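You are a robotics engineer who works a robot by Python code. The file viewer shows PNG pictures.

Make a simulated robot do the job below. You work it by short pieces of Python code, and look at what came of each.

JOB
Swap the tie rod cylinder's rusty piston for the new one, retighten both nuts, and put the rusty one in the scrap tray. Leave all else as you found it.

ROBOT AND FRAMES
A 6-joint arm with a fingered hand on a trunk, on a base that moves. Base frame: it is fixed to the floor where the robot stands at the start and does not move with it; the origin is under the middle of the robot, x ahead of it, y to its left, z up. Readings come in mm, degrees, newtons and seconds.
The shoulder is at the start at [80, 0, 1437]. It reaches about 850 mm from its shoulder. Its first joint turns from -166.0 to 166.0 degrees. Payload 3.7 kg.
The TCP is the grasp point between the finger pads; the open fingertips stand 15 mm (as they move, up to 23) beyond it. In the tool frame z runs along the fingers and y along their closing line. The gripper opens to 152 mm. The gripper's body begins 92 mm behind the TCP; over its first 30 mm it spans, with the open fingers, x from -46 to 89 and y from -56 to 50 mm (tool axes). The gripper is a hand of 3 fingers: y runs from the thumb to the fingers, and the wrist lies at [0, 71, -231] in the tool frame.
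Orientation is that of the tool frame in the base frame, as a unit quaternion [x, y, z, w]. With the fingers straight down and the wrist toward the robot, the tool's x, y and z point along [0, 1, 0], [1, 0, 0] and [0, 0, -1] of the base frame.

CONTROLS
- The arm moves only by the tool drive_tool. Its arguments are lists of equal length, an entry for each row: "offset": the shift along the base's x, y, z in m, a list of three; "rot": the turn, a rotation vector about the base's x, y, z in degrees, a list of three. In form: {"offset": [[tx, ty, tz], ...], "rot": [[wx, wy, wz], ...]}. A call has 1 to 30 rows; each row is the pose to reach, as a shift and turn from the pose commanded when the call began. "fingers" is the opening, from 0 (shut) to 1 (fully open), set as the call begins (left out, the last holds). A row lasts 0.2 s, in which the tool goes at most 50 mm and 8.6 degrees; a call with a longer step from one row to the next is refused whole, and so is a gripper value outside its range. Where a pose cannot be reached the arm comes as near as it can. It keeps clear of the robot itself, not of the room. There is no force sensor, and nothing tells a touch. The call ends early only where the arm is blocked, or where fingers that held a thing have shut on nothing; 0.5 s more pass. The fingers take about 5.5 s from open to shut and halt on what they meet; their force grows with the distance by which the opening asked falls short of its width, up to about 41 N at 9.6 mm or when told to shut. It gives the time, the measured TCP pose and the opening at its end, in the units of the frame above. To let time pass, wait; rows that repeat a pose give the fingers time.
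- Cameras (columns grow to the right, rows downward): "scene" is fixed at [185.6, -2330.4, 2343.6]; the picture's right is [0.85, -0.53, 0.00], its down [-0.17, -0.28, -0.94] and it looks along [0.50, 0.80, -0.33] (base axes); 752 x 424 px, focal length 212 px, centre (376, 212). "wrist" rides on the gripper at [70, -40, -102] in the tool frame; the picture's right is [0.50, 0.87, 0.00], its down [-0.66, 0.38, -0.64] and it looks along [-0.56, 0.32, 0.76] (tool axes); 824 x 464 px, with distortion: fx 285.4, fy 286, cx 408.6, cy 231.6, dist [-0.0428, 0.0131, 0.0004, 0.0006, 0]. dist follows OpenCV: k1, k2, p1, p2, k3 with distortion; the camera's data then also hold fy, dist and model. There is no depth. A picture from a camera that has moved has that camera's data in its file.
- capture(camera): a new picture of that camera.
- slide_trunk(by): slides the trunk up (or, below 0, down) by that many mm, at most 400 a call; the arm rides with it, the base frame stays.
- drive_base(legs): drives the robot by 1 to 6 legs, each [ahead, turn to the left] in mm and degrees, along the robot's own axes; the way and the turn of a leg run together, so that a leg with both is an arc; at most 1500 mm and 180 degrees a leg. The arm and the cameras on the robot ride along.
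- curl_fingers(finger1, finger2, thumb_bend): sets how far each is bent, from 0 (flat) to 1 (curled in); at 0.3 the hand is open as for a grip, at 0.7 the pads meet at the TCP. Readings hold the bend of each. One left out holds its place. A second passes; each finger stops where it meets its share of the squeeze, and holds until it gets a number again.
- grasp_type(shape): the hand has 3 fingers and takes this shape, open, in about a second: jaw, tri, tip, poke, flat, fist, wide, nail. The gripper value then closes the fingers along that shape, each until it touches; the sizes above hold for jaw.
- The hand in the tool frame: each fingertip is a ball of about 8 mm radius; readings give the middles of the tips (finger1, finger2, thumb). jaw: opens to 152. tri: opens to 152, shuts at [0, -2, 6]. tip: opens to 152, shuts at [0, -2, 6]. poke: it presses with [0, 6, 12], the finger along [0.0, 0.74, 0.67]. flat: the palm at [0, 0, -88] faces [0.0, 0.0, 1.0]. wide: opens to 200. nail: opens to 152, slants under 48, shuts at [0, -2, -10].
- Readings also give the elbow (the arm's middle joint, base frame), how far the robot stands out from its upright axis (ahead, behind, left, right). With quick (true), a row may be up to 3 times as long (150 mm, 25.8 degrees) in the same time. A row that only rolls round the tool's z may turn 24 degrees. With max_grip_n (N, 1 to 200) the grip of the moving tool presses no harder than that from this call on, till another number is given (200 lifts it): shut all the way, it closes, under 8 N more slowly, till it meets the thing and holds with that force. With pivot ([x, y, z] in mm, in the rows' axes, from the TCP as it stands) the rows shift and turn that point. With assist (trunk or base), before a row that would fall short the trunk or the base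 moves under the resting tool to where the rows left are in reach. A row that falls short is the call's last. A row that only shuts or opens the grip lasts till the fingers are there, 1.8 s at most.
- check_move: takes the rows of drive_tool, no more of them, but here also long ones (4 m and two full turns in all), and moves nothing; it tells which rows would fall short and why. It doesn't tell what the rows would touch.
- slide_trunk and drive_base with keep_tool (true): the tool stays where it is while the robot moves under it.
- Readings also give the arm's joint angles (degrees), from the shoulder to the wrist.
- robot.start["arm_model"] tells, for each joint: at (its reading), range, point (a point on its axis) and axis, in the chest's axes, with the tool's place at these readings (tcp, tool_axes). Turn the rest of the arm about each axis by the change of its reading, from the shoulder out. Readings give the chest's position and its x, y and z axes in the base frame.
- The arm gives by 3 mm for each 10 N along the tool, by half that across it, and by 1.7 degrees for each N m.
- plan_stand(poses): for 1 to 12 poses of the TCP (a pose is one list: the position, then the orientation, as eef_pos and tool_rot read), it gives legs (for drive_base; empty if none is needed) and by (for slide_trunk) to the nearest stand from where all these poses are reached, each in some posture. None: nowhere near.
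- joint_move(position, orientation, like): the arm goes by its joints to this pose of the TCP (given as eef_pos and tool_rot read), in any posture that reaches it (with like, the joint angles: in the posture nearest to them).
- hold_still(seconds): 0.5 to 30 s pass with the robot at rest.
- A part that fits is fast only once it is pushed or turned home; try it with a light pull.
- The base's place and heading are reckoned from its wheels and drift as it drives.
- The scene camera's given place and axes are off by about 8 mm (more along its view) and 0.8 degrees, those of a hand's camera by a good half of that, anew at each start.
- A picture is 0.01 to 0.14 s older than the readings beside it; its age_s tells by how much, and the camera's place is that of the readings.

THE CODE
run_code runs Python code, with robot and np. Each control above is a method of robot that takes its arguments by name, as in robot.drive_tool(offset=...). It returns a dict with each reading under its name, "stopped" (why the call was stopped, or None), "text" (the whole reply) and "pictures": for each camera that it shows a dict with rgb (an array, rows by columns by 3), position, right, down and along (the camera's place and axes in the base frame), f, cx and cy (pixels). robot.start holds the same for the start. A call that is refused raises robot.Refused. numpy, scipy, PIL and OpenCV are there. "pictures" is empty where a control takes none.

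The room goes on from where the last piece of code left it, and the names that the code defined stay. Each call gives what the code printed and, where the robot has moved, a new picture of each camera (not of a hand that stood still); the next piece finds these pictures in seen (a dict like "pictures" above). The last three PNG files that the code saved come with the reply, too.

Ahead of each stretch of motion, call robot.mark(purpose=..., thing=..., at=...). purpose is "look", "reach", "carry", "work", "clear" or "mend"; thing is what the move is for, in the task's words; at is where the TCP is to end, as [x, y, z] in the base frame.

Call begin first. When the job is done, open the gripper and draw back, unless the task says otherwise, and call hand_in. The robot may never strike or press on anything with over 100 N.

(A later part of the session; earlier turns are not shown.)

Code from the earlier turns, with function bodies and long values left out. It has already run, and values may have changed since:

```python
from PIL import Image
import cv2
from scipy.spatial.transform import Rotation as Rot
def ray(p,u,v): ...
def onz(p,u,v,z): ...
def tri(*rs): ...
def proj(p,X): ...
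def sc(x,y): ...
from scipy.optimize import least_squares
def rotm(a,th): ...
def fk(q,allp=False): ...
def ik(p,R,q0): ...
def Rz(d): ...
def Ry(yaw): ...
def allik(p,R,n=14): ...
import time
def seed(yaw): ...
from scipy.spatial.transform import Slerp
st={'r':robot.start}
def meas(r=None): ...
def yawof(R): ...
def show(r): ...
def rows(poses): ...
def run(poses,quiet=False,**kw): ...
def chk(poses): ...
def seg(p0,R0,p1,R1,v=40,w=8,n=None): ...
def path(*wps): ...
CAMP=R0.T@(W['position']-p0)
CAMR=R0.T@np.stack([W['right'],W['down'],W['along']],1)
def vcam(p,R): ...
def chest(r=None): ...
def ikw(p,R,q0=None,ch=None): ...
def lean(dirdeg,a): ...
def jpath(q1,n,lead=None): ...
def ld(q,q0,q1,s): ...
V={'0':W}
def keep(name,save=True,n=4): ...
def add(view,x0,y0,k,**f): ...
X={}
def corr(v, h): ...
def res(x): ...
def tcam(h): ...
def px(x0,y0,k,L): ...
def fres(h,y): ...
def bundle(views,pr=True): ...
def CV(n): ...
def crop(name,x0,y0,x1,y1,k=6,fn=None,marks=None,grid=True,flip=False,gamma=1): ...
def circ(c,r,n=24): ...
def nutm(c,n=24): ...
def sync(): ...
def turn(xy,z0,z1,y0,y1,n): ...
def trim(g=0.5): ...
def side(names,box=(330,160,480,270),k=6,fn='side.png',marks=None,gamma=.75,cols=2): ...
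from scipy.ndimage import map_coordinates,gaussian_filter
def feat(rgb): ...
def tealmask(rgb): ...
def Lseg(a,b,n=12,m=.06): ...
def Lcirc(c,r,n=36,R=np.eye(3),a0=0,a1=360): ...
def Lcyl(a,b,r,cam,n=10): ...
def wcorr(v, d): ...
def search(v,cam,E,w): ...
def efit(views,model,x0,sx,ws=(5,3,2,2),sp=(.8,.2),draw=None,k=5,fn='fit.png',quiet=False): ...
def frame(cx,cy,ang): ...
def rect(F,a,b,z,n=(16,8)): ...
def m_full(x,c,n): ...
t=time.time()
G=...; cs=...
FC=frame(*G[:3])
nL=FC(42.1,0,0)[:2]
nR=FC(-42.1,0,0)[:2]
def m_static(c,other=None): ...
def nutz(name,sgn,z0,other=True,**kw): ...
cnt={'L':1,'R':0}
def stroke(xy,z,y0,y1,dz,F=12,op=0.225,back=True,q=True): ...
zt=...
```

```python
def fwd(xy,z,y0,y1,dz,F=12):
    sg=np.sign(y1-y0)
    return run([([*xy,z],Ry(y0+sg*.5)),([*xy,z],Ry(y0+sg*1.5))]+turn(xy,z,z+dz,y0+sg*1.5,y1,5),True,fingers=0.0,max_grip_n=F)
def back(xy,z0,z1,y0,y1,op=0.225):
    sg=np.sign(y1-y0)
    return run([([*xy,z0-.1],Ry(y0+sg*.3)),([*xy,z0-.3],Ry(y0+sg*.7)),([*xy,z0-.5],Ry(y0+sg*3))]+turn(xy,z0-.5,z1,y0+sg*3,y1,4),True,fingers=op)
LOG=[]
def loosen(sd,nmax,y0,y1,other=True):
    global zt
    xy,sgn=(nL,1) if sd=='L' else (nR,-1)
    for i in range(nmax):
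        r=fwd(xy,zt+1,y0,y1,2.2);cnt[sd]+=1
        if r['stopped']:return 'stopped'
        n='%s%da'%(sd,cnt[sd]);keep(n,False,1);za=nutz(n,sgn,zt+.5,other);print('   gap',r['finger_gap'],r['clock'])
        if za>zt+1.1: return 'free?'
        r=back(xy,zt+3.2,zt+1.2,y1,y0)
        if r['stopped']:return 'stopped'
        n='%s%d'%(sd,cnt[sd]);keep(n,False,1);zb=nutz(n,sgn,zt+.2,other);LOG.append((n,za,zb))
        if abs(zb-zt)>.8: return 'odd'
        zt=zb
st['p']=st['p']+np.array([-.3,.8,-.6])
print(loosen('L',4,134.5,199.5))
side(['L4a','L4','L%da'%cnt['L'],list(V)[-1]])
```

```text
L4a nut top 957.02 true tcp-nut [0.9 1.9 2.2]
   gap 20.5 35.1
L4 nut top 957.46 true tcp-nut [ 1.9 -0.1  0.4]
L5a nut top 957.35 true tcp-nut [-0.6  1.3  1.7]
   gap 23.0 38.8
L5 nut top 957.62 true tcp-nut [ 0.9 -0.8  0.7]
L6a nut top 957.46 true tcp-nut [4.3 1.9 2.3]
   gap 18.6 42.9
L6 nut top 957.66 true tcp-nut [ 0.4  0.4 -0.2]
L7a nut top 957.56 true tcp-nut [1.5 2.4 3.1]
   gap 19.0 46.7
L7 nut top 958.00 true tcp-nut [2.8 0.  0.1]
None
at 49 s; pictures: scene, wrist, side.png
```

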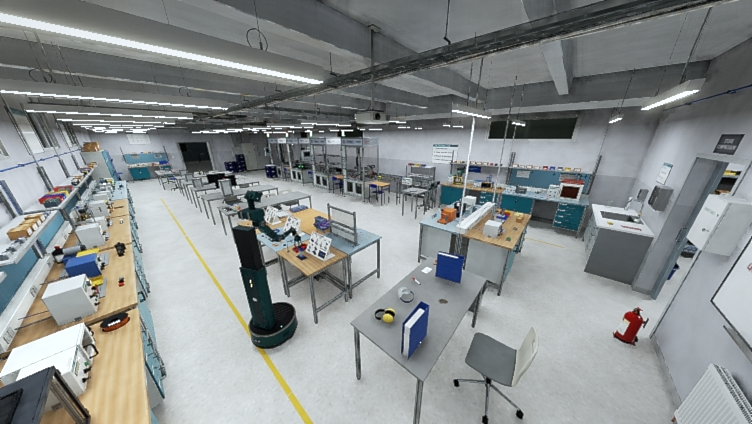

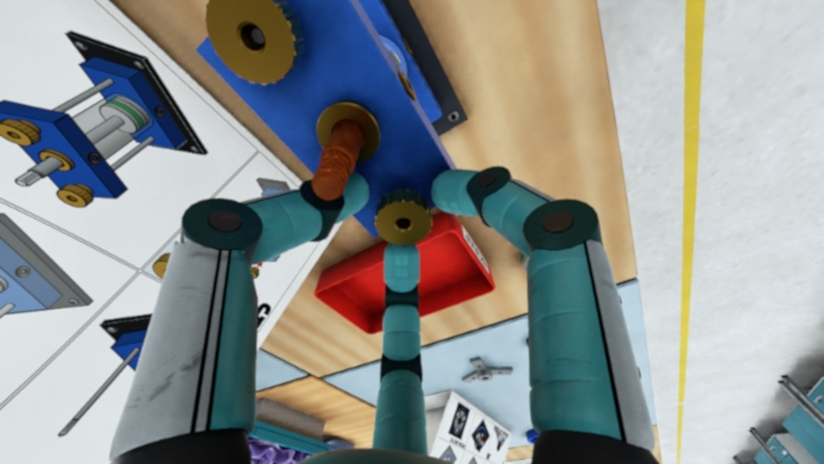

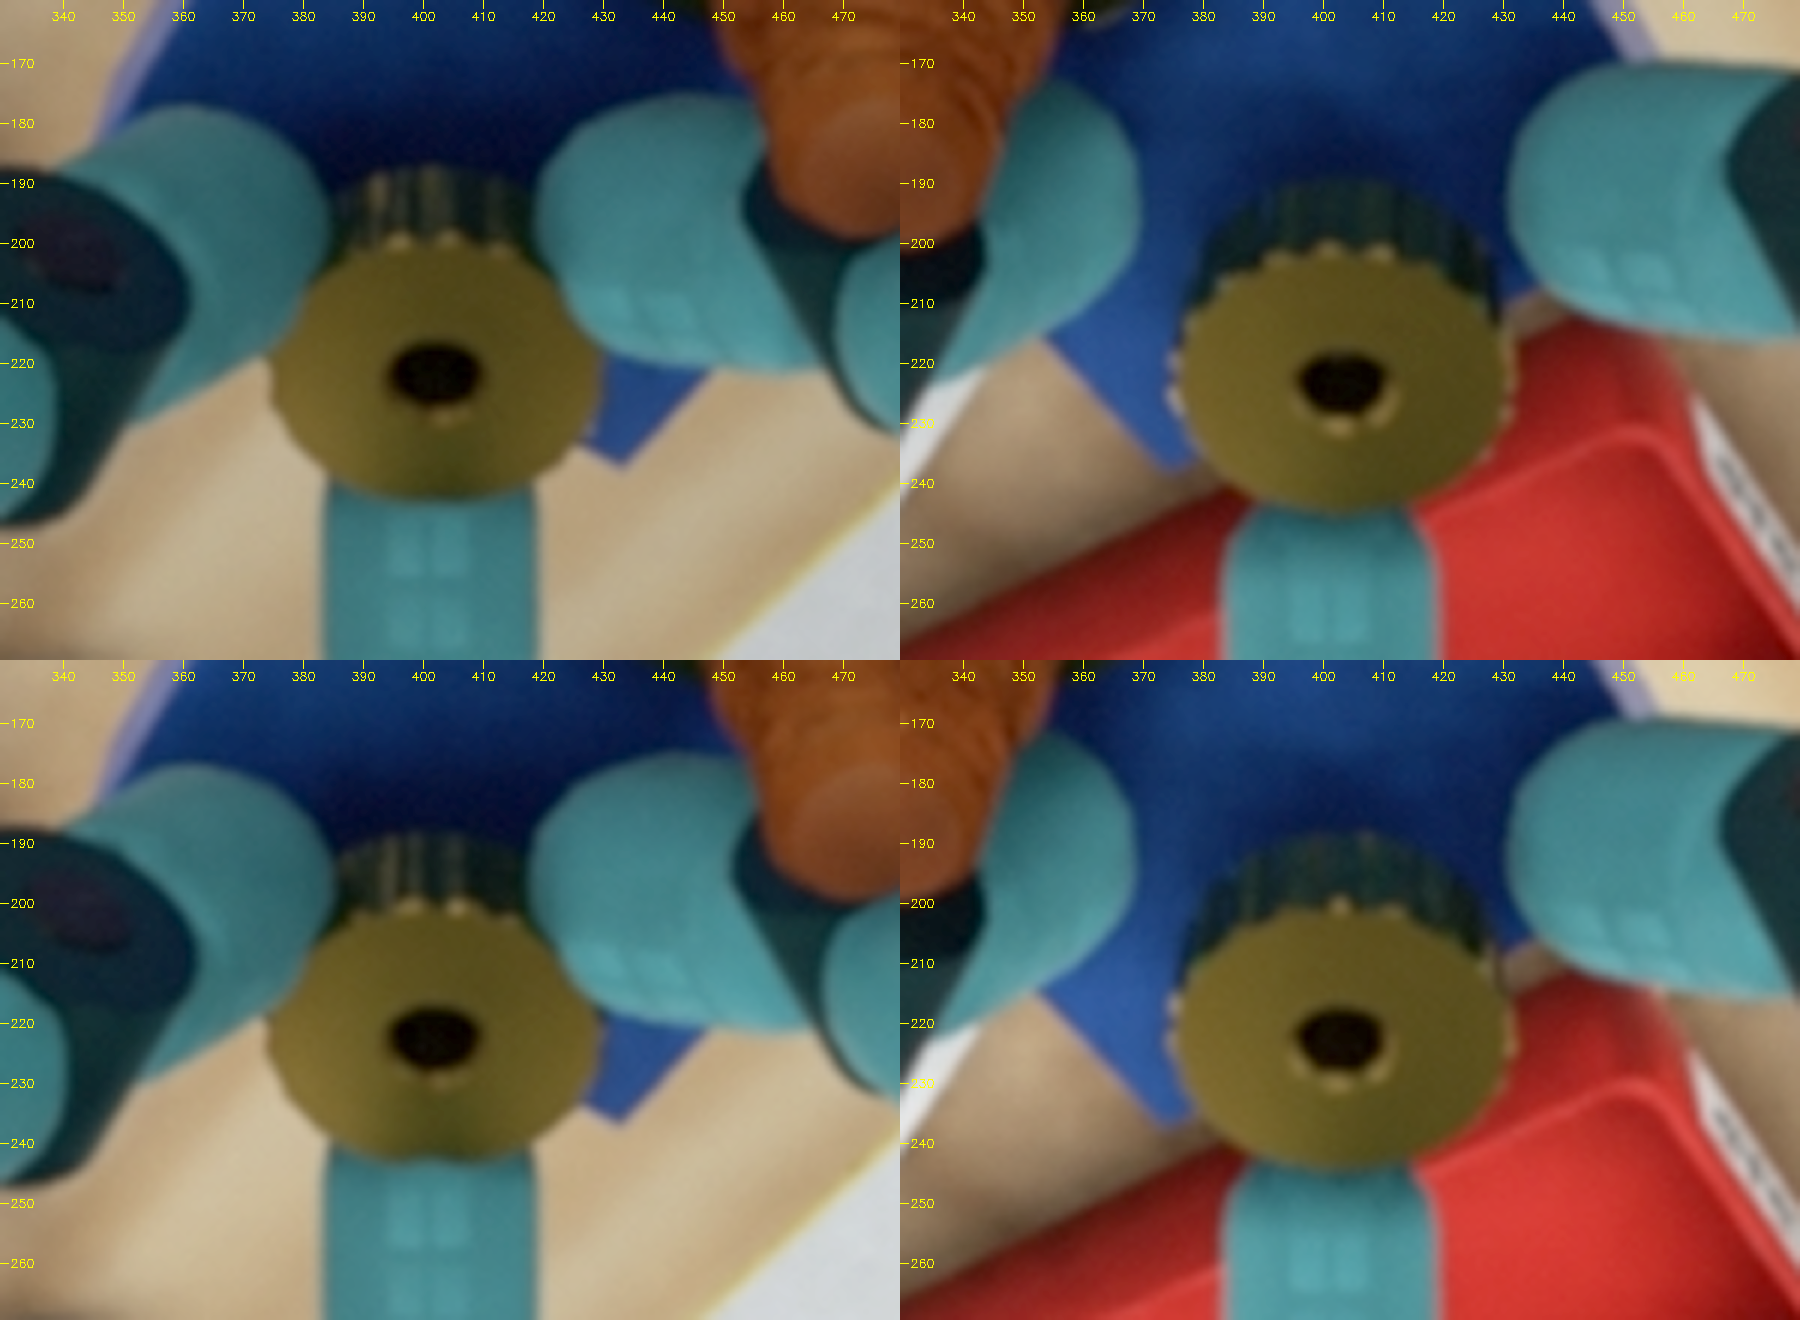

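```python
def campose(v):
    M=np.stack([v['right'],v['down'],v['along']],1);R=Rot.from_matrix(M@CAMR.T).as_matrix();return v['position']-R@CAMP,R
for n in ('1','2','3','4','5','L6a','L7'): print(n,campose(V[n])[0]-V[n]['pose'][0])
_keep=keep
def keep(name,save=False,n=2):
    r=_keep(name,save,n);V[name]['pose']=campose(V[name]);return r
def loosen(sd,nmax,y0,y1,other=True):
    global zt
    xy,sgn=(nL,1) if sd=='L' else (nR,-1)
    for i in range(nmax):
        r=fwd(xy,zt+1.2,y0,y1,2.2);cnt[sd]+=1
        if r['stopped']:return 'stopped'
        n='%s%da'%(sd,cnt[sd]);keep(n,False,1);za=nutz(n,sgn,zt+.5,other);print('   gap',r['finger_gap'],r['clock'])
        if za>zt+.65: return 'free?'
        r=back(xy,zt+3.4,zt+1.4,y1,y0)
        if r['stopped']:return 'stopped'
        n='%s%d'%(sd,cnt[sd]);keep(n,False,1);zb=nutz(n,sgn,zt+.2,other);LOG.append((n,za,zb))
        if abs(zb-zt)>.8: return 'odd'
        zt=zb
st['p']=st['p']+np.array([.5,0,-.4])
print(loosen('L',6,134.5,199.5))
side(list(V)[-4:])
```

```text
1 [-0.5 -0.4  0.2]
2 [-1.1 -0.6  0.1]
3 [-0.8 -1.8  1.5]
4 [-0.3 -0.9  0.5]
5 [-0.5 -1.1  0.5]
L6a [-2.7 -1.8  0. ]
L7 [-2.1 -1.   0.9]
L8a nut top 957.74 true tcp-nut [ 0.7 -0.5  2.4]
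   gap 19.8 50.4
L8 nut top 958.13 true tcp-nut [ 0.4 -0.4  3.2]
L9a nut top 957.96 true tcp-nut [ 1.4 -0.7  2.8]
   gap 20.7 54.1
L9 nut top 958.11 true tcp-nut [-0.6 -0.5  1.9]
L10a nut top 957.96 true tcp-nut [ 0.1 -0.5  2.3]
   gap 22.8 58.5
L10 nut top 958.54 true tcp-nut [ 0.1 -1.1  1.5]
L11a nut top 958.19 true tcp-nut [ 0.3 -0.   2.3]
   gap 22.2 62.3
L11 nut top 958.53 true tcp-nut [-0.4 -0.   2.1]
L12a nut top 958.43 true tcp-nut [0.2 0.1 2. ]
   gap 22.8 66.1
L12 nut top 958.74 true tcp-nut [-0.2 -0.3  2.1]
L13a nut top 958.60 true tcp-nut [-0.6 -0.   2.4]
   gap 21.9 69.8
L13 nut top 958.86 true tcp-nut [ 0.4 -0.3  2.3]
None
at 72 s; pictures: scene, wrist, side.png
```

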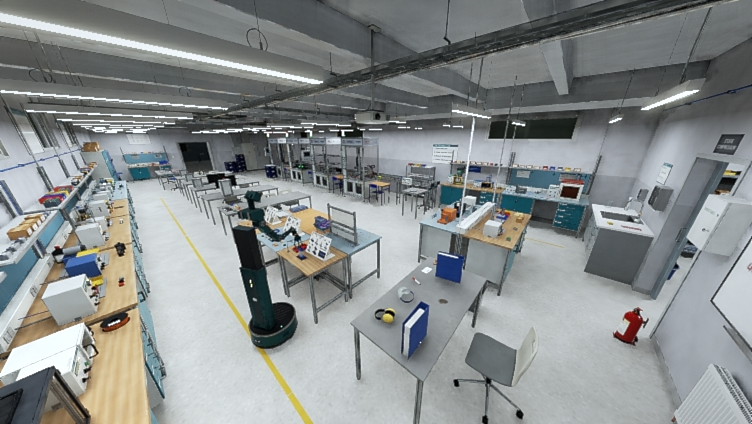

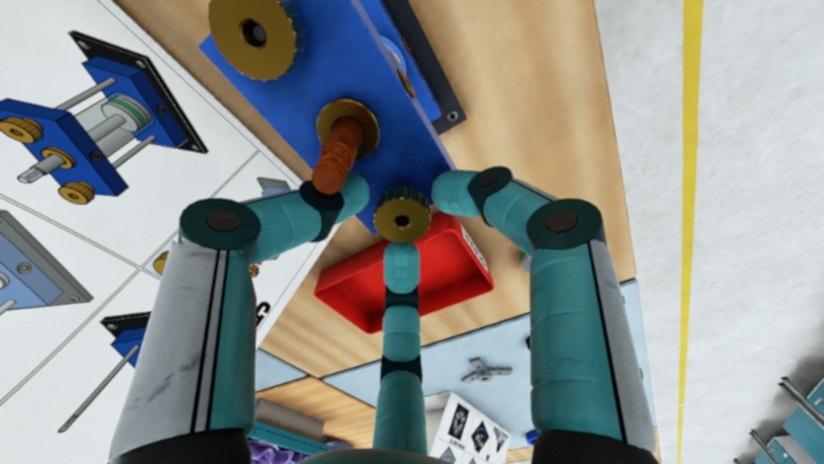

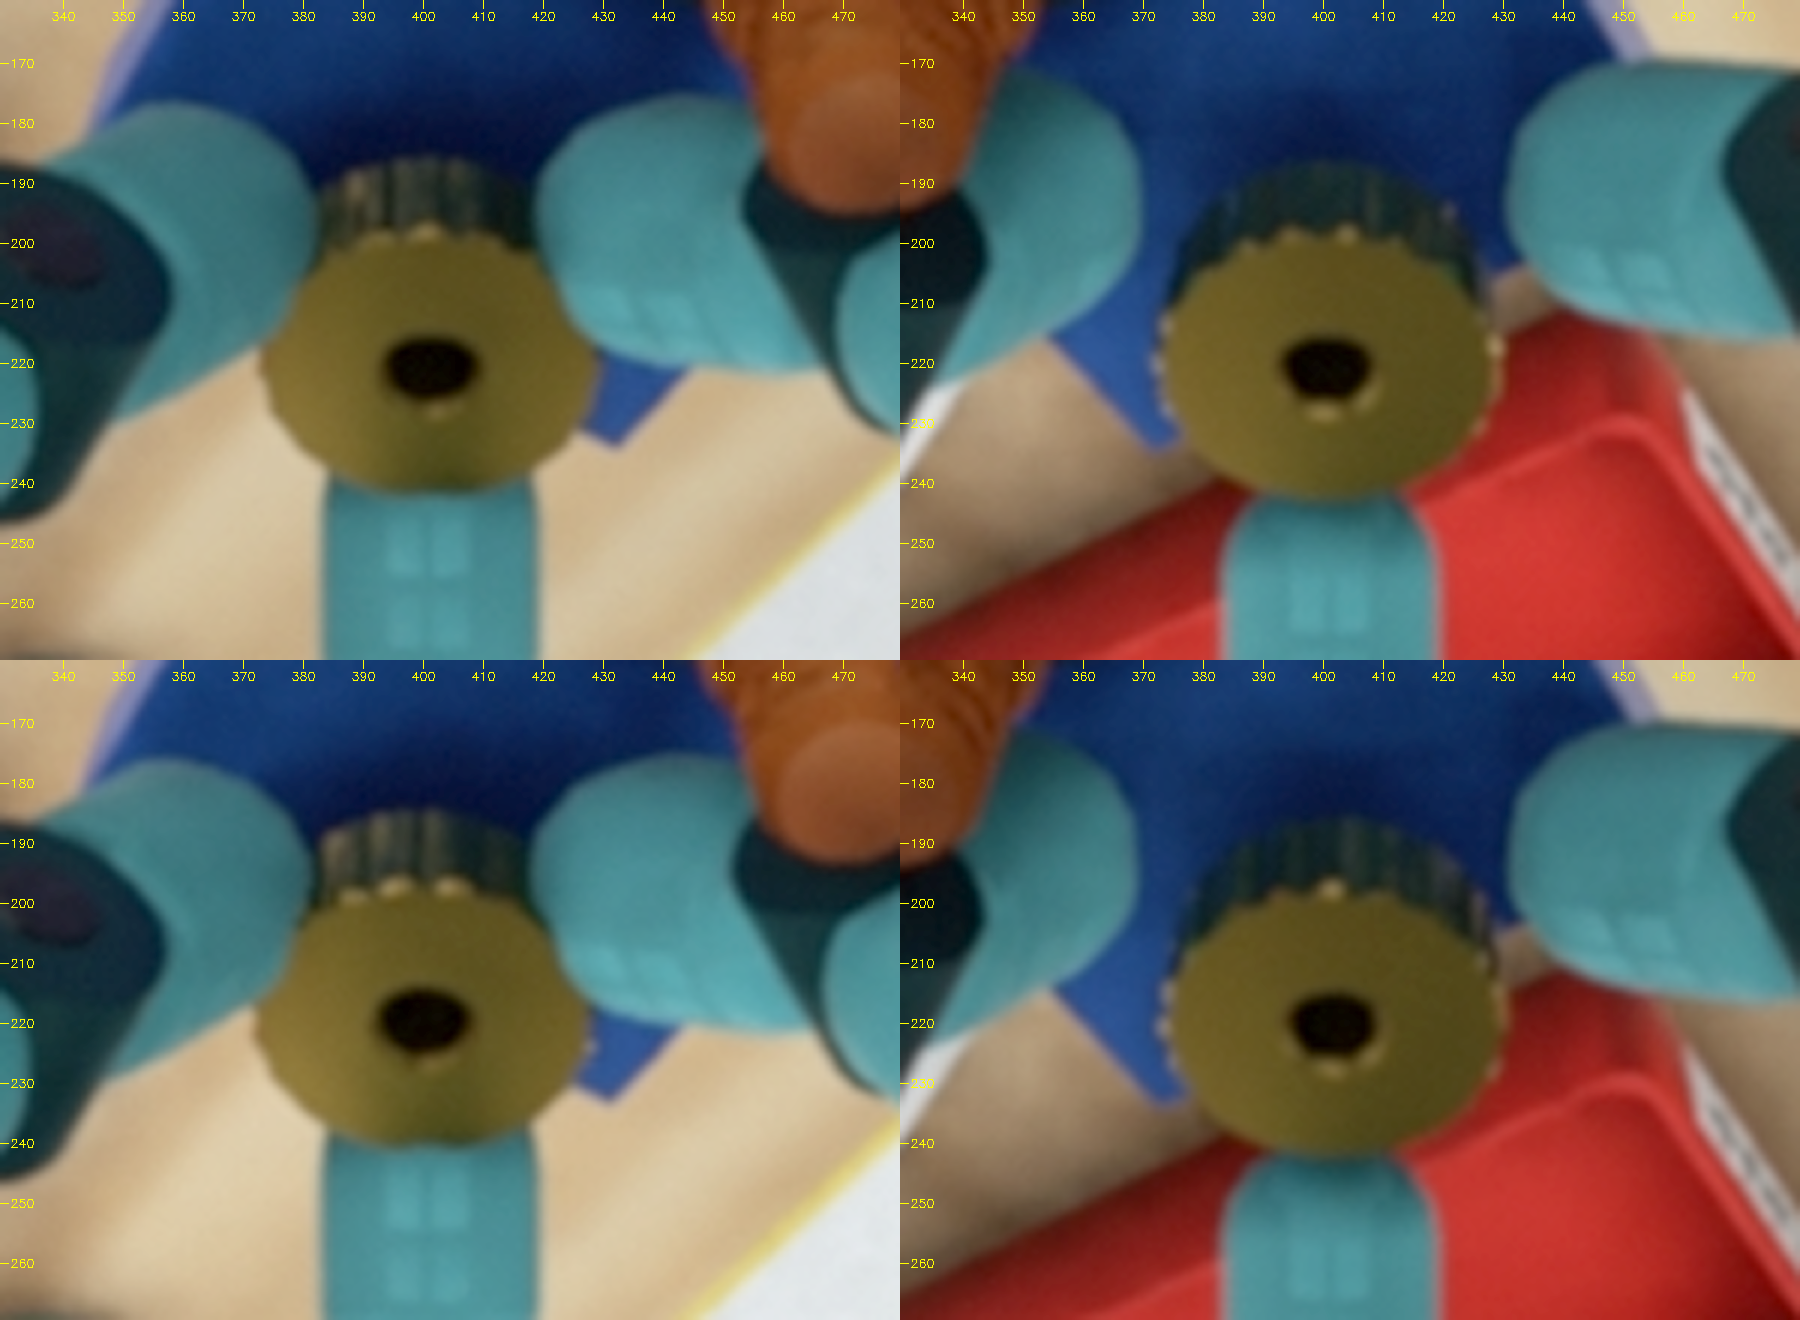

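```python
st['p']=st['p']+np.array([0,-.2,.6])
print(loosen('L',8,134.5,199.5))
side(list(V)[-4:])
a=crop('5',225,10,290,65,12,False,gamma=.6);b=crop('8',520,5,585,60,12,False,gamma=.6);Image.fromarray(np.hstack([a,b])).save('a.png')
_=crop('9',0,280,180,450,6,'b.png')
```

```text
L14a nut top 958.67 true tcp-nut [ 0.3 -0.   1.6]
   gap 22.6 73.5
L14 nut top 959.14 true tcp-nut [-0.5  0.1  1.5]
L15a nut top 958.96 true tcp-nut [-0.  -0.2  1.6]
   gap 20.3 77.3
L15 nut top 959.33 true tcp-nut [ 0.2 -0.3  1. ]
L16a nut top 958.93 true tcp-nut [0.4 0.2 1.4]
   gap 19.9 81.0
L16 nut top 959.56 true tcp-nut [-0.1 -0.6  1.2]
L17a nut top 959.11 true tcp-nut [0.4 0.4 2. ]
   gap 18.7 84.9
L17 nut top 959.45 true tcp-nut [0.  0.1 1.5]
L18a nut top 959.49 true tcp-nut [0.2 0.1 1.9]
   gap 20.1 88.5
L18 nut top 959.93 true tcp-nut [-0.5 -1.2  1.1]
L19a nut top 959.57 true tcp-nut [ 0.5 -0.4  1.6]
   gap 19.7 92.4
L19 nut top 959.76 true tcp-nut [-0.2 -0.1  1.8]
L20a nut top 959.82 true tcp-nut [0.2 0.  1.6]
   gap 20.0 96.2
L20 nut top 960.18 true tcp-nut [0.2 0.1 1.1]
L21a nut top 959.91 true tcp-nut [0.5 0.8 2.4]
   gap 19.9 100.0
L21 nut top 960.30 true tcp-nut [ 0.  -0.2  1.8]
None
at 102 s; pictures: scene, wrist, side.png, a.png, b.png
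```

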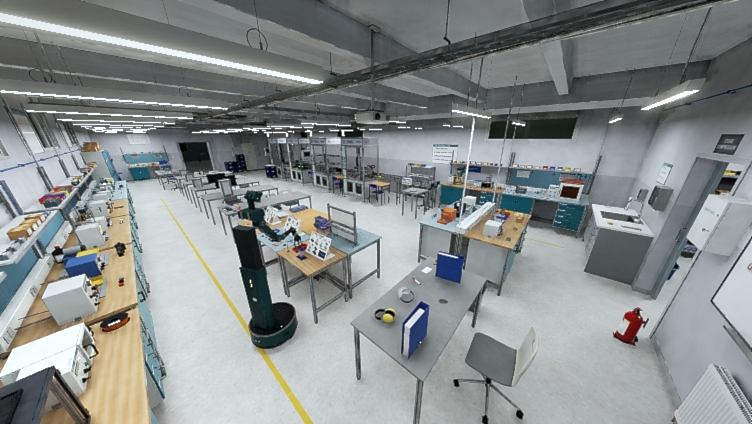

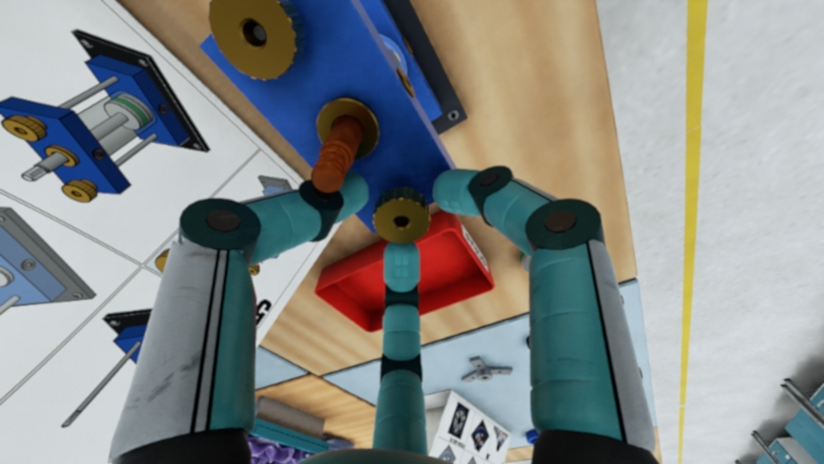

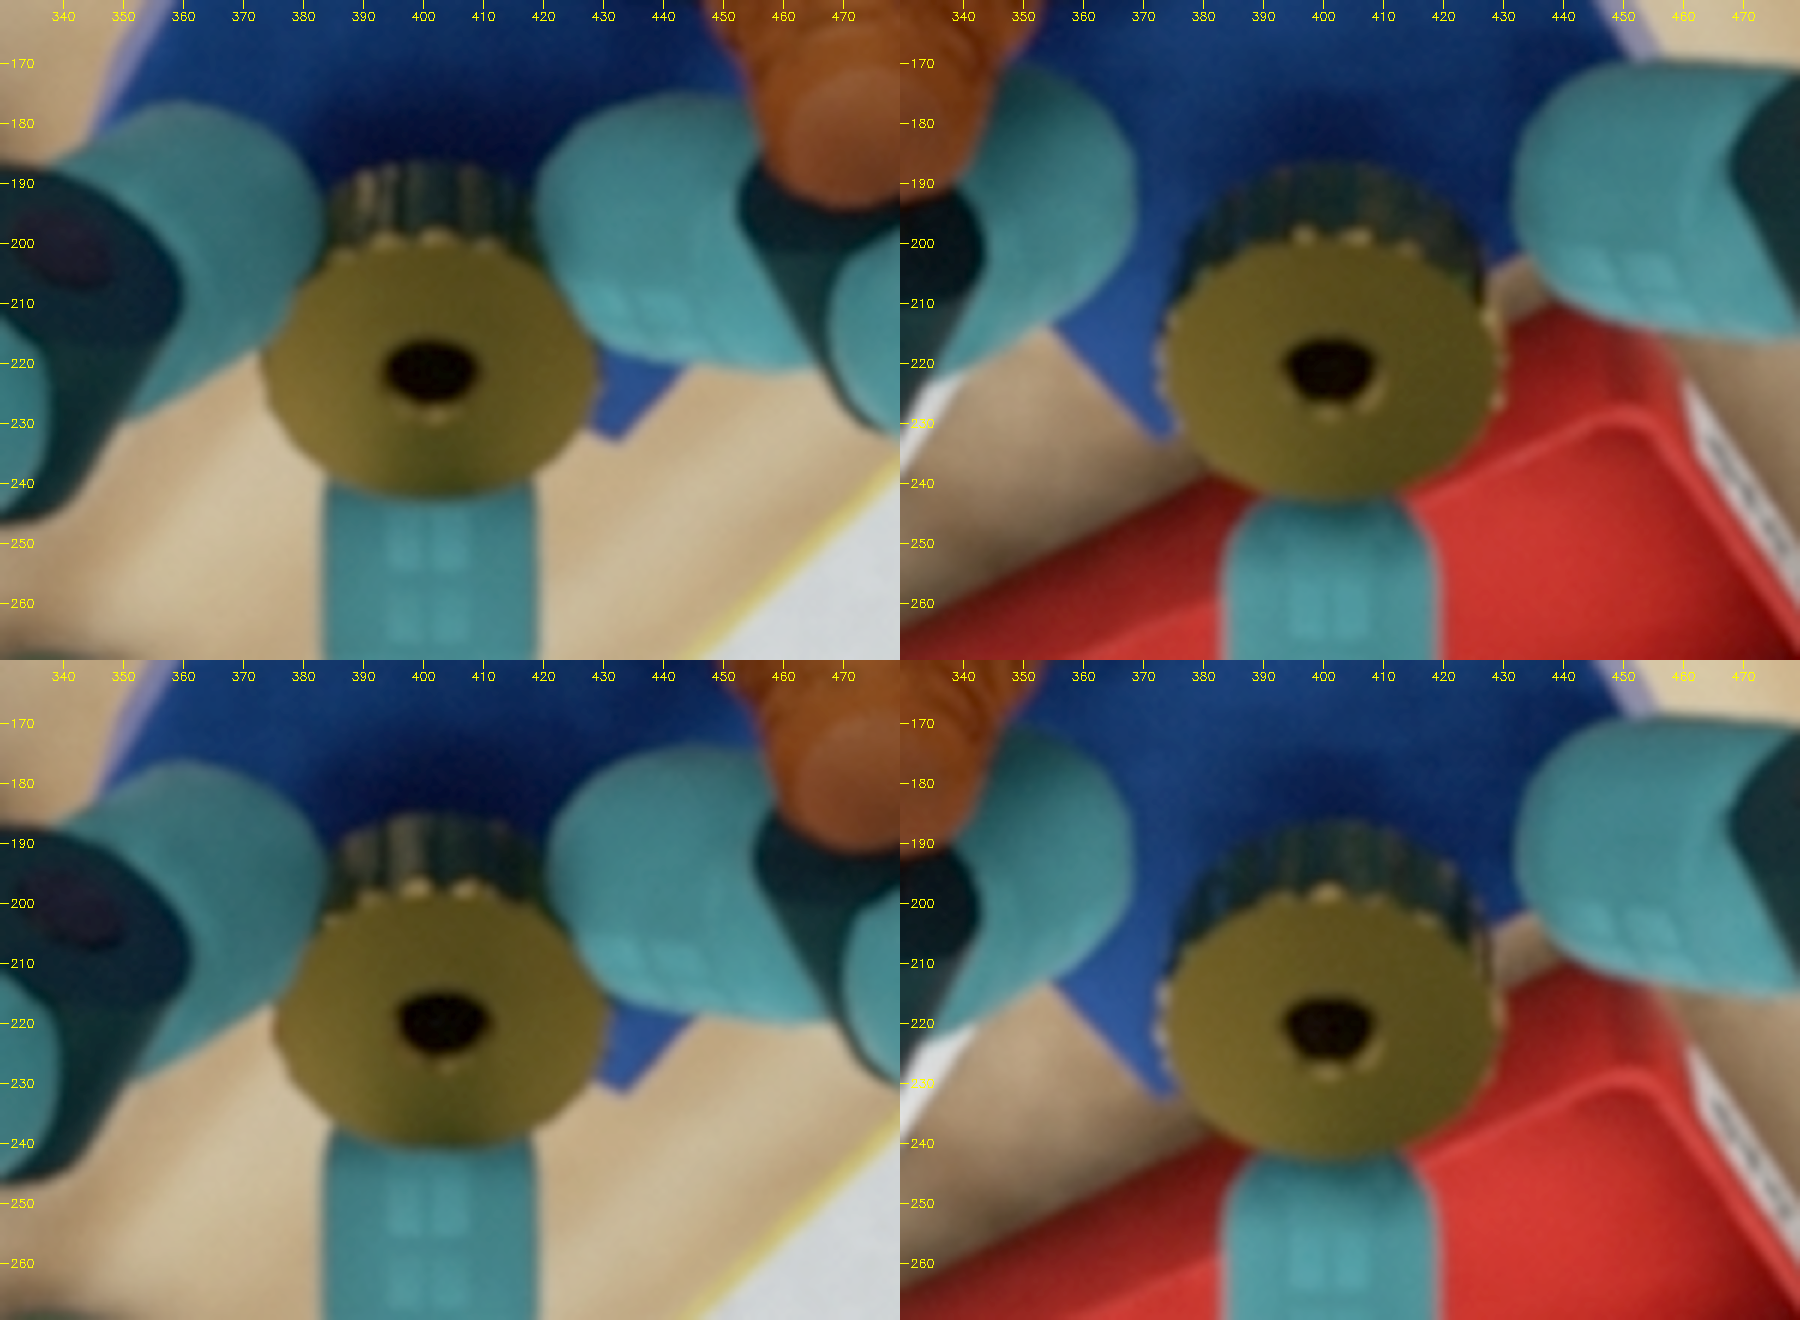

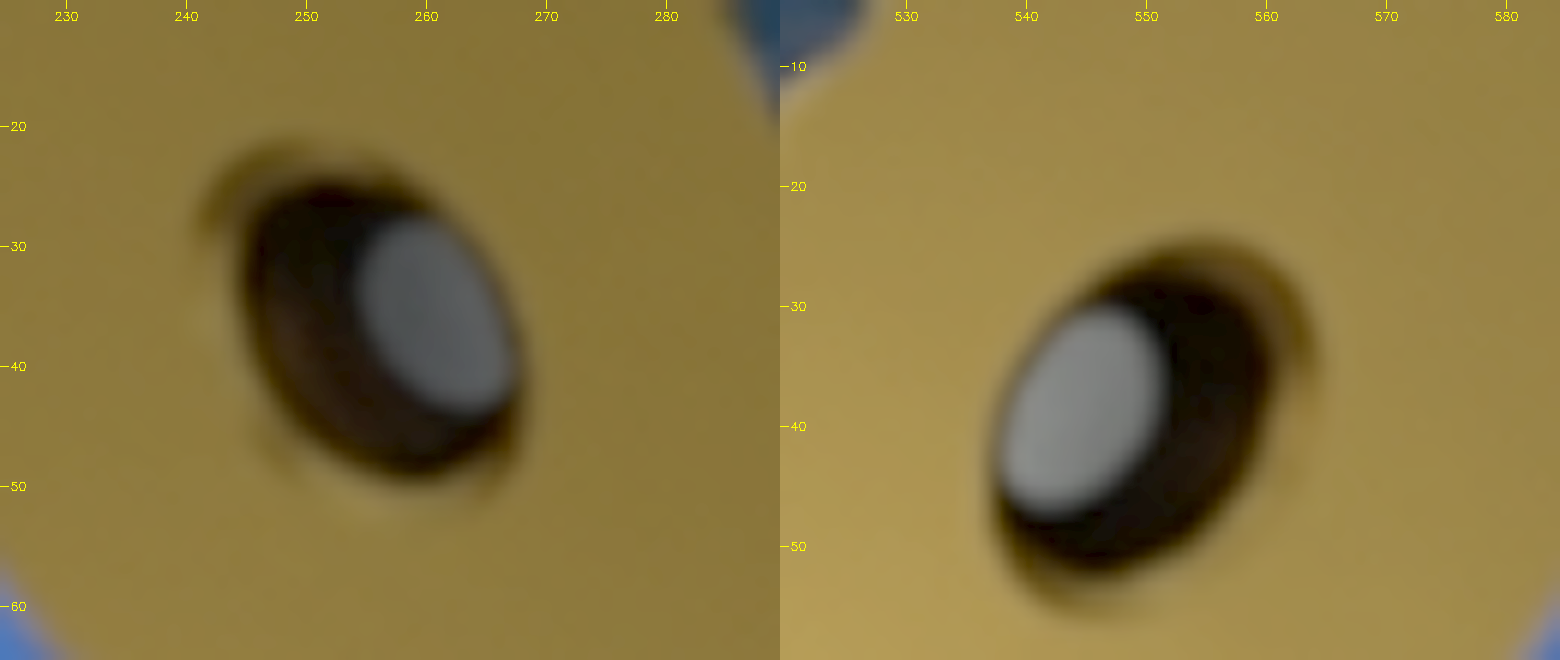

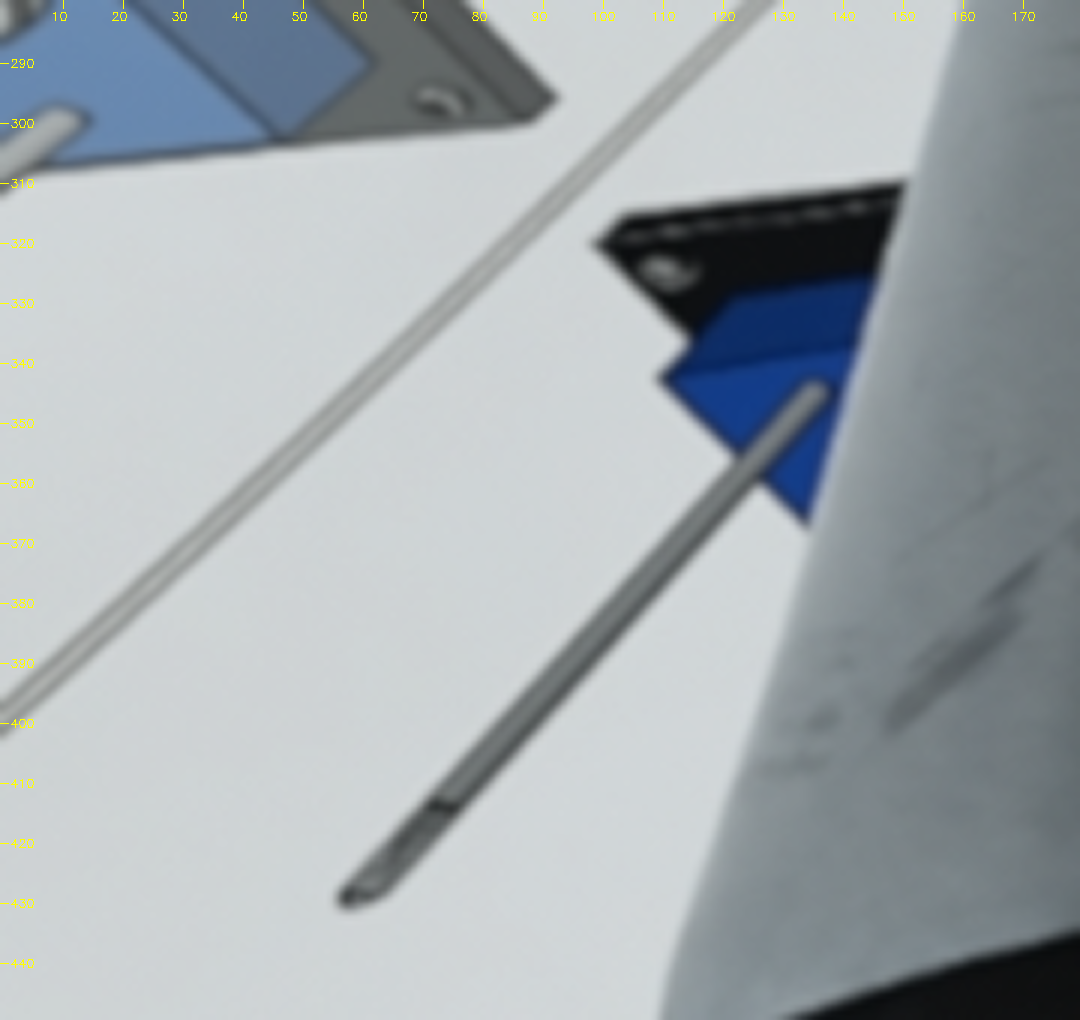

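```python
print(tri(ray(cs[4],260.8,35.7),ray(cs[5],544.6,38.6)),nR)
print(loosen('L',10,134.5,199.5))
side(list(V)[-2:])
```

```text
(array([652.2, 285.4, 952.3]), [0.0, 0.0]) [652.2 285.4]
L22a nut top 960.11 true tcp-nut [ 0.1 -0.   1.4]
   gap 20.9 103.9
L22 nut top 960.33 true tcp-nut [-0.4  0.1  1.1]
L23a nut top 960.04 true tcp-nut [0.1 0.2 2.1]
   gap 22.4 107.7
L23 nut top 960.49 true tcp-nut [-0.  -0.7  2. ]
L24a nut top 960.27 true tcp-nut [-0.   0.3  2.2]
   gap 21.1 111.3
L24 nut top 960.52 true tcp-nut [0.4 0.  1.3]
L25a nut top 960.49 true tcp-nut [0.4 0.4 1.3]
   gap 21.4 115.0
L25 nut top 960.80 true tcp-nut [-0.1  0.   0.9]
L26a nut top 962.11 true tcp-nut [-0.2  0.2  2. ]
   gap 23.1 119.0
free?
at 119 s; pictures: scene, wrist, side.png
```

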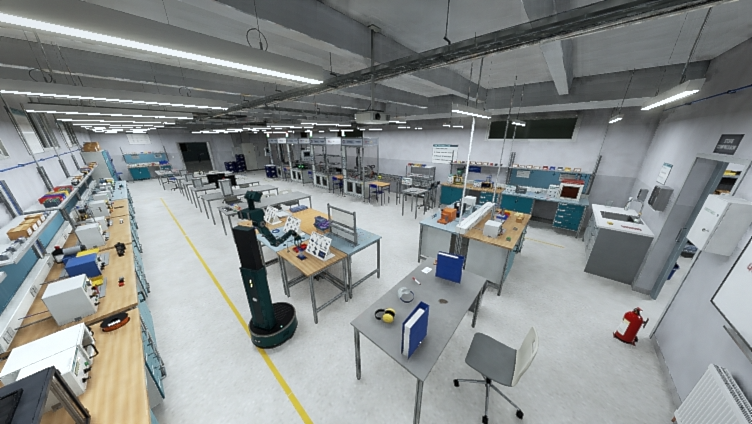

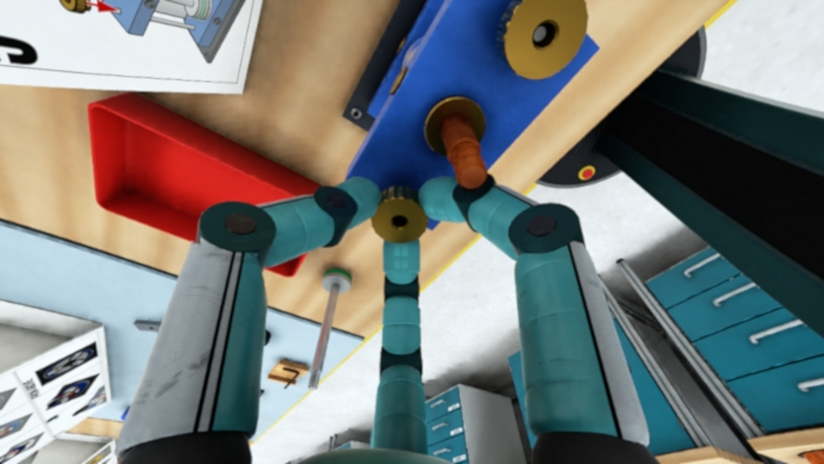

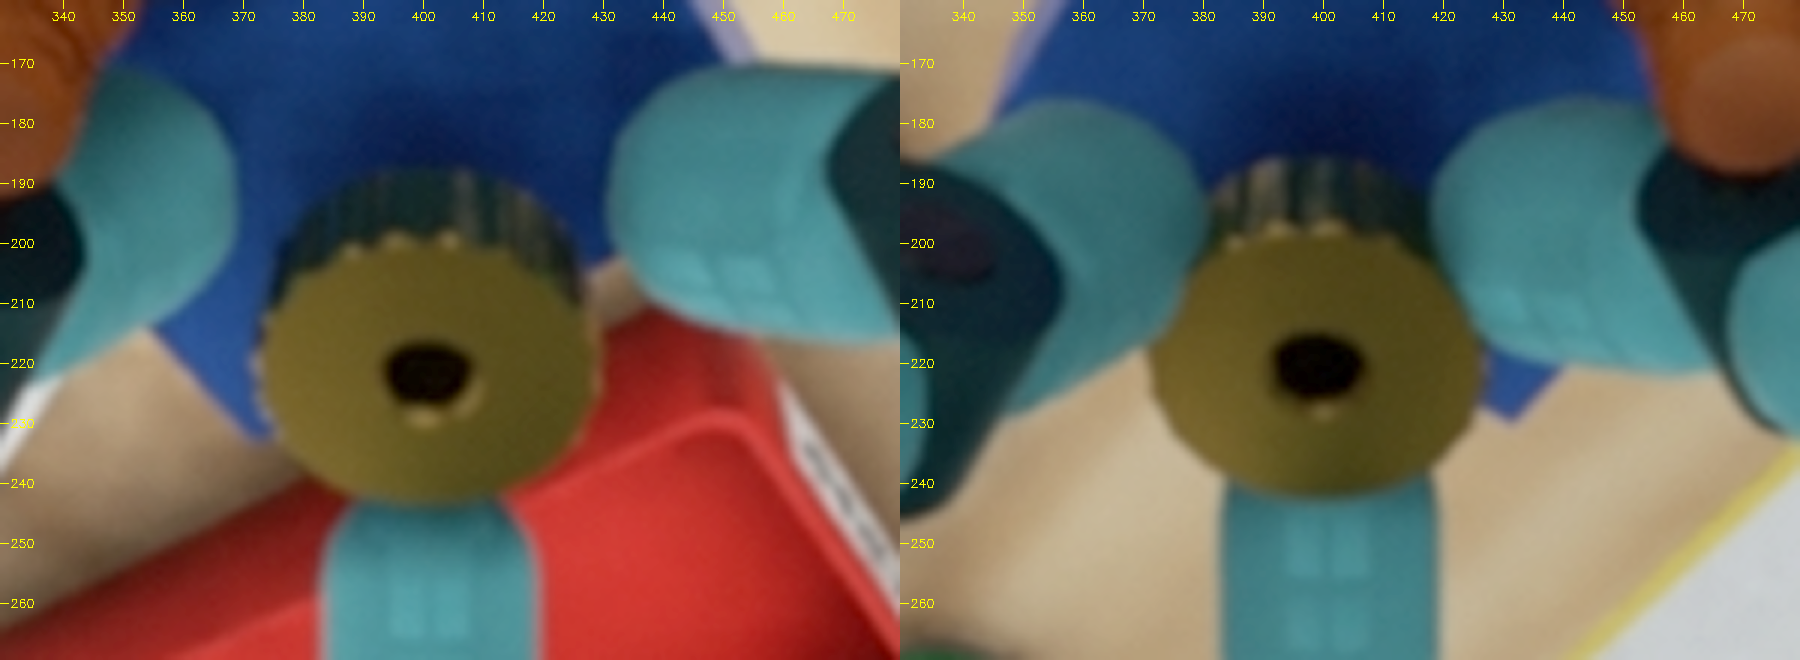

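```python
def m_table(x,c,n):
    F=frame(G[0],G[1],x[2])
    a0,a1={'0':(150,330),'2':(-20,120),'3':(-50,150),'5':(-50,150),'8':(-80,30)}[n]
    return Lseg(F(a0,x[0],x[1]),F(a1,x[0],x[1]),30)
for n,uv in (('3',(553,0)),('3',(596,190)),('8',(735,0))):
    q=onz(CV(n),*uv,800)-FC(0,0,0);print(q@(FC(1,0,0)-FC(0,0,0)),q@(FC(0,1,0)-FC(0,0,0)))
xt,_=efit(['2','3','5','8'],m_table,[-163,800,106.7],[10,10,1],ws=(7,4,2,2),draw=(400,0,824,300),k=2)
sL=FC(160,-100,0)[:2];sR=FC(-100,-105,0)[:2]
robot.mark(purpose='carry',thing='left nut',at=[*sL,820])
r=run(path(([*nL,972],None,4),([*nL,984],None,6)))
keep('Lup');nutz('Lup',1,981,draw=(330,140,500,270))
```

```text
32.71305131406016 -159.73290419122287
272.75226804996356 -160.08437409672123
-152.44172846071982 -157.0212528318179
fit [-160.36, 795.54, 106.78] +- [0.91, 2.03, 0.18] n 78 med 0.12 cam [[0.1, 0.03, 0.01, 0.02, -0.03, -0.09], [-0.13, -0.04, 0.03, -0.01, 0.04, 0.02], [0.01, 0.0, -0.01, -0.01, -0.01, -0.03], [0.01, 0.0, -0.0, 0.06, 0.02, 0.09]]
stop: None | t 120.0 pos [627.5 365.5 983.5] cmd [628.  366.1 984. ] yaw -160.0 dRot [0.0, 0.0, 0.45] gap 24.0 bend [0.65, 0.66, 0.63] tips [[16.0, 8.8, 6.1], [-14.9, 7.4, 5.1], [-0.9, -20.6, 5.8]] q [8.3, 20.1, 0.0, 88.2, -9.5, -69.4, -166.0] chest [161.4, 61.1, 1473.9]
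Lup nut top 980.97 true tcp-nut [ 0.5 -0.4  3.2]
at 120 s; pictures: scene, wrist, fit.png
```

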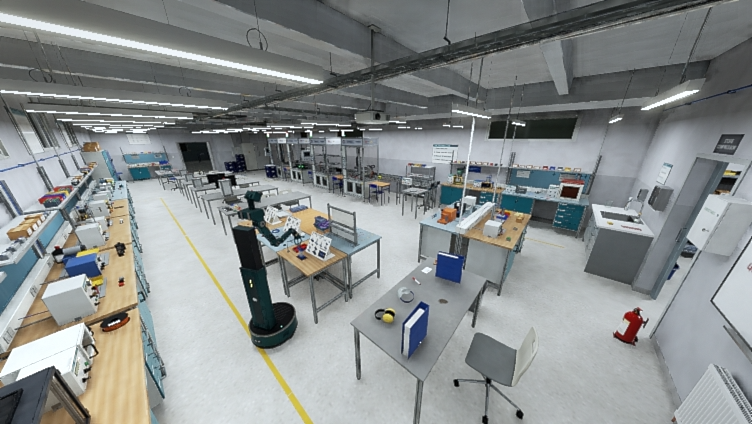

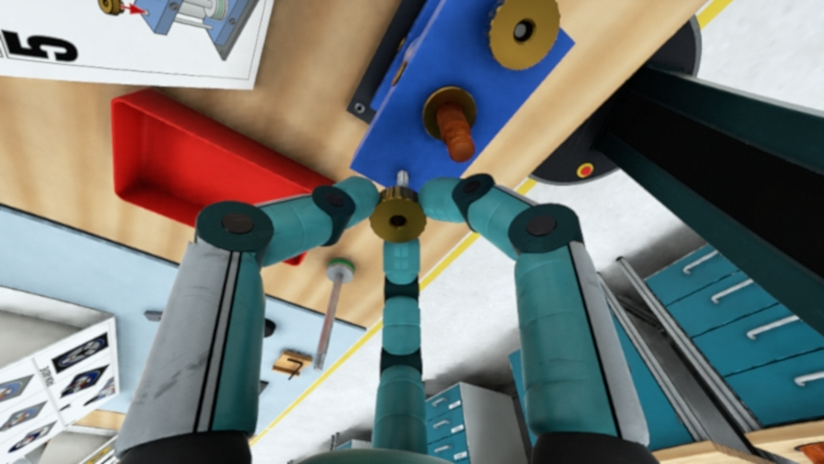

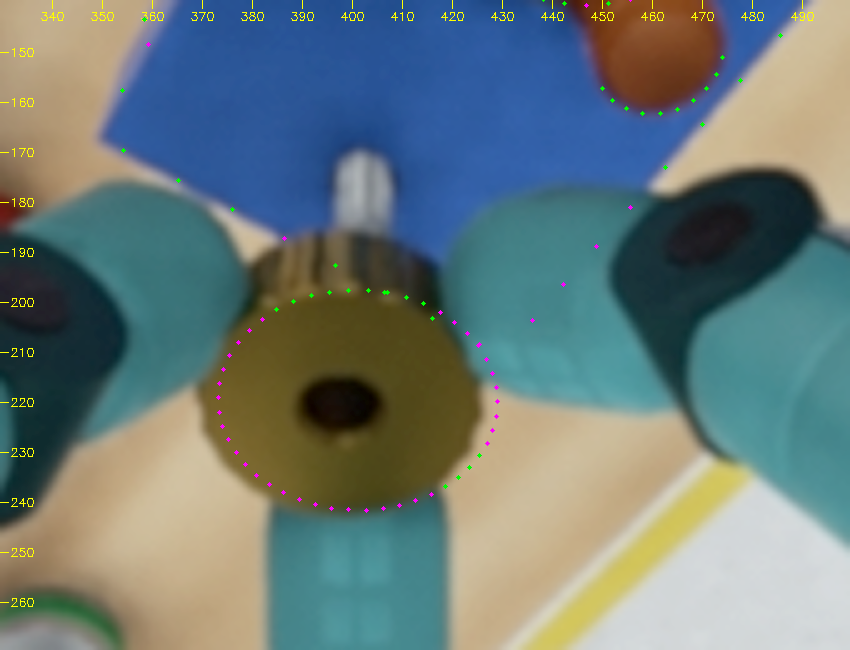

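```python
from scipy.interpolate import CubicSpline
def flow(wps,v=35,w=7,rad=25,endv=None):
    # rounded polyline through waypoints (pos,R); returns rows
    Ps=[st['p']]+[np.array(a[0],float) for a in wps];Rs=[st['R']]
    for a in wps: Rs.append(Rs[-1] if a[1] is None else a[1])
    L=np.r_[0,np.cumsum([max(1e-3,np.linalg.norm(b-a)) for a,b in zip(Ps,Ps[1:])])]
    sl=Slerp(L,Rot.from_matrix(Rs));ss=np.linspace(0,L[-1],600);Q=np.stack([np.interp(ss,L,np.array(Ps)[:,i]) for i in range(3)],1)
    for i in range(1,len(Ps)-1):
        d=min(rad,(L[i]-L[i-1])/2,(L[i+1]-L[i])/2);m=np.abs(ss-L[i])<d;t=((ss[m]-L[i]+d)/(2*d))[:,None]
        a=Ps[i]+(Ps[i-1]-Ps[i])*d/(L[i]-L[i-1]);b=Ps[i]+(Ps[i+1]-Ps[i])*d/(L[i+1]-L[i]);Q[m]=(1-t)**2*a+2*t*(1-t)*Ps[i]+t*t*b
    RR=sl(ss);ds=np.linalg.norm(np.diff(Q,axis=0),axis=1);da=np.degrees((RR[1:]*RR[:-1].inv()).magnitude())
    vv=np.minimum(v,np.minimum((endv or 8)+.7*(L[-1]-ss[1:]),12+.9*ss[1:]))
    T=np.r_[0,np.cumsum(np.maximum(ds/vv,da/w))];n=int(np.ceil(T[-1]));sk=np.interp(np.arange(1,n+1)*T[-1]/n,T,ss)
    return [(np.array([np.interp(s_,ss,Q[:,i]) for i in range(3)]),sl(min(s_,L[-1])).as_matrix()) for s_ in sk]
def go(ps,**kw):
    off,rot=rows(ps);c=robot.check_move(offset=off,rot=rot)
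    if not c['text'].startswith('every row'): print(c['text']);raise RuntimeError('not in reach')
    return run(ps,**kw)
r=go(flow([([*FC(110,-60,0)[:2],985],Ry(180)),([*sL,930],Ry(165)),([*sL,836],None)]))
keep('Ldn',True)
```

```text
stop: None | t 122.6 pos [500.  451.4 836.3] cmd [498.4 450.3 836. ] yaw 165.4 dRot [0.11, 0.23, 0.37] gap 23.2 bend [0.65, 0.65, 0.63] tips [[16.0, 8.8, 6.1], [-15.3, 8.7, 5.9], [-0.9, -20.6, 5.8]] q [-17.2, 24.3, 0.0, 48.6, -42.1, -66.7, -91.0] chest [161.5, 61.1, 1473.9]
at 123 s; pictures: scene, wrist, Ldn.png
```

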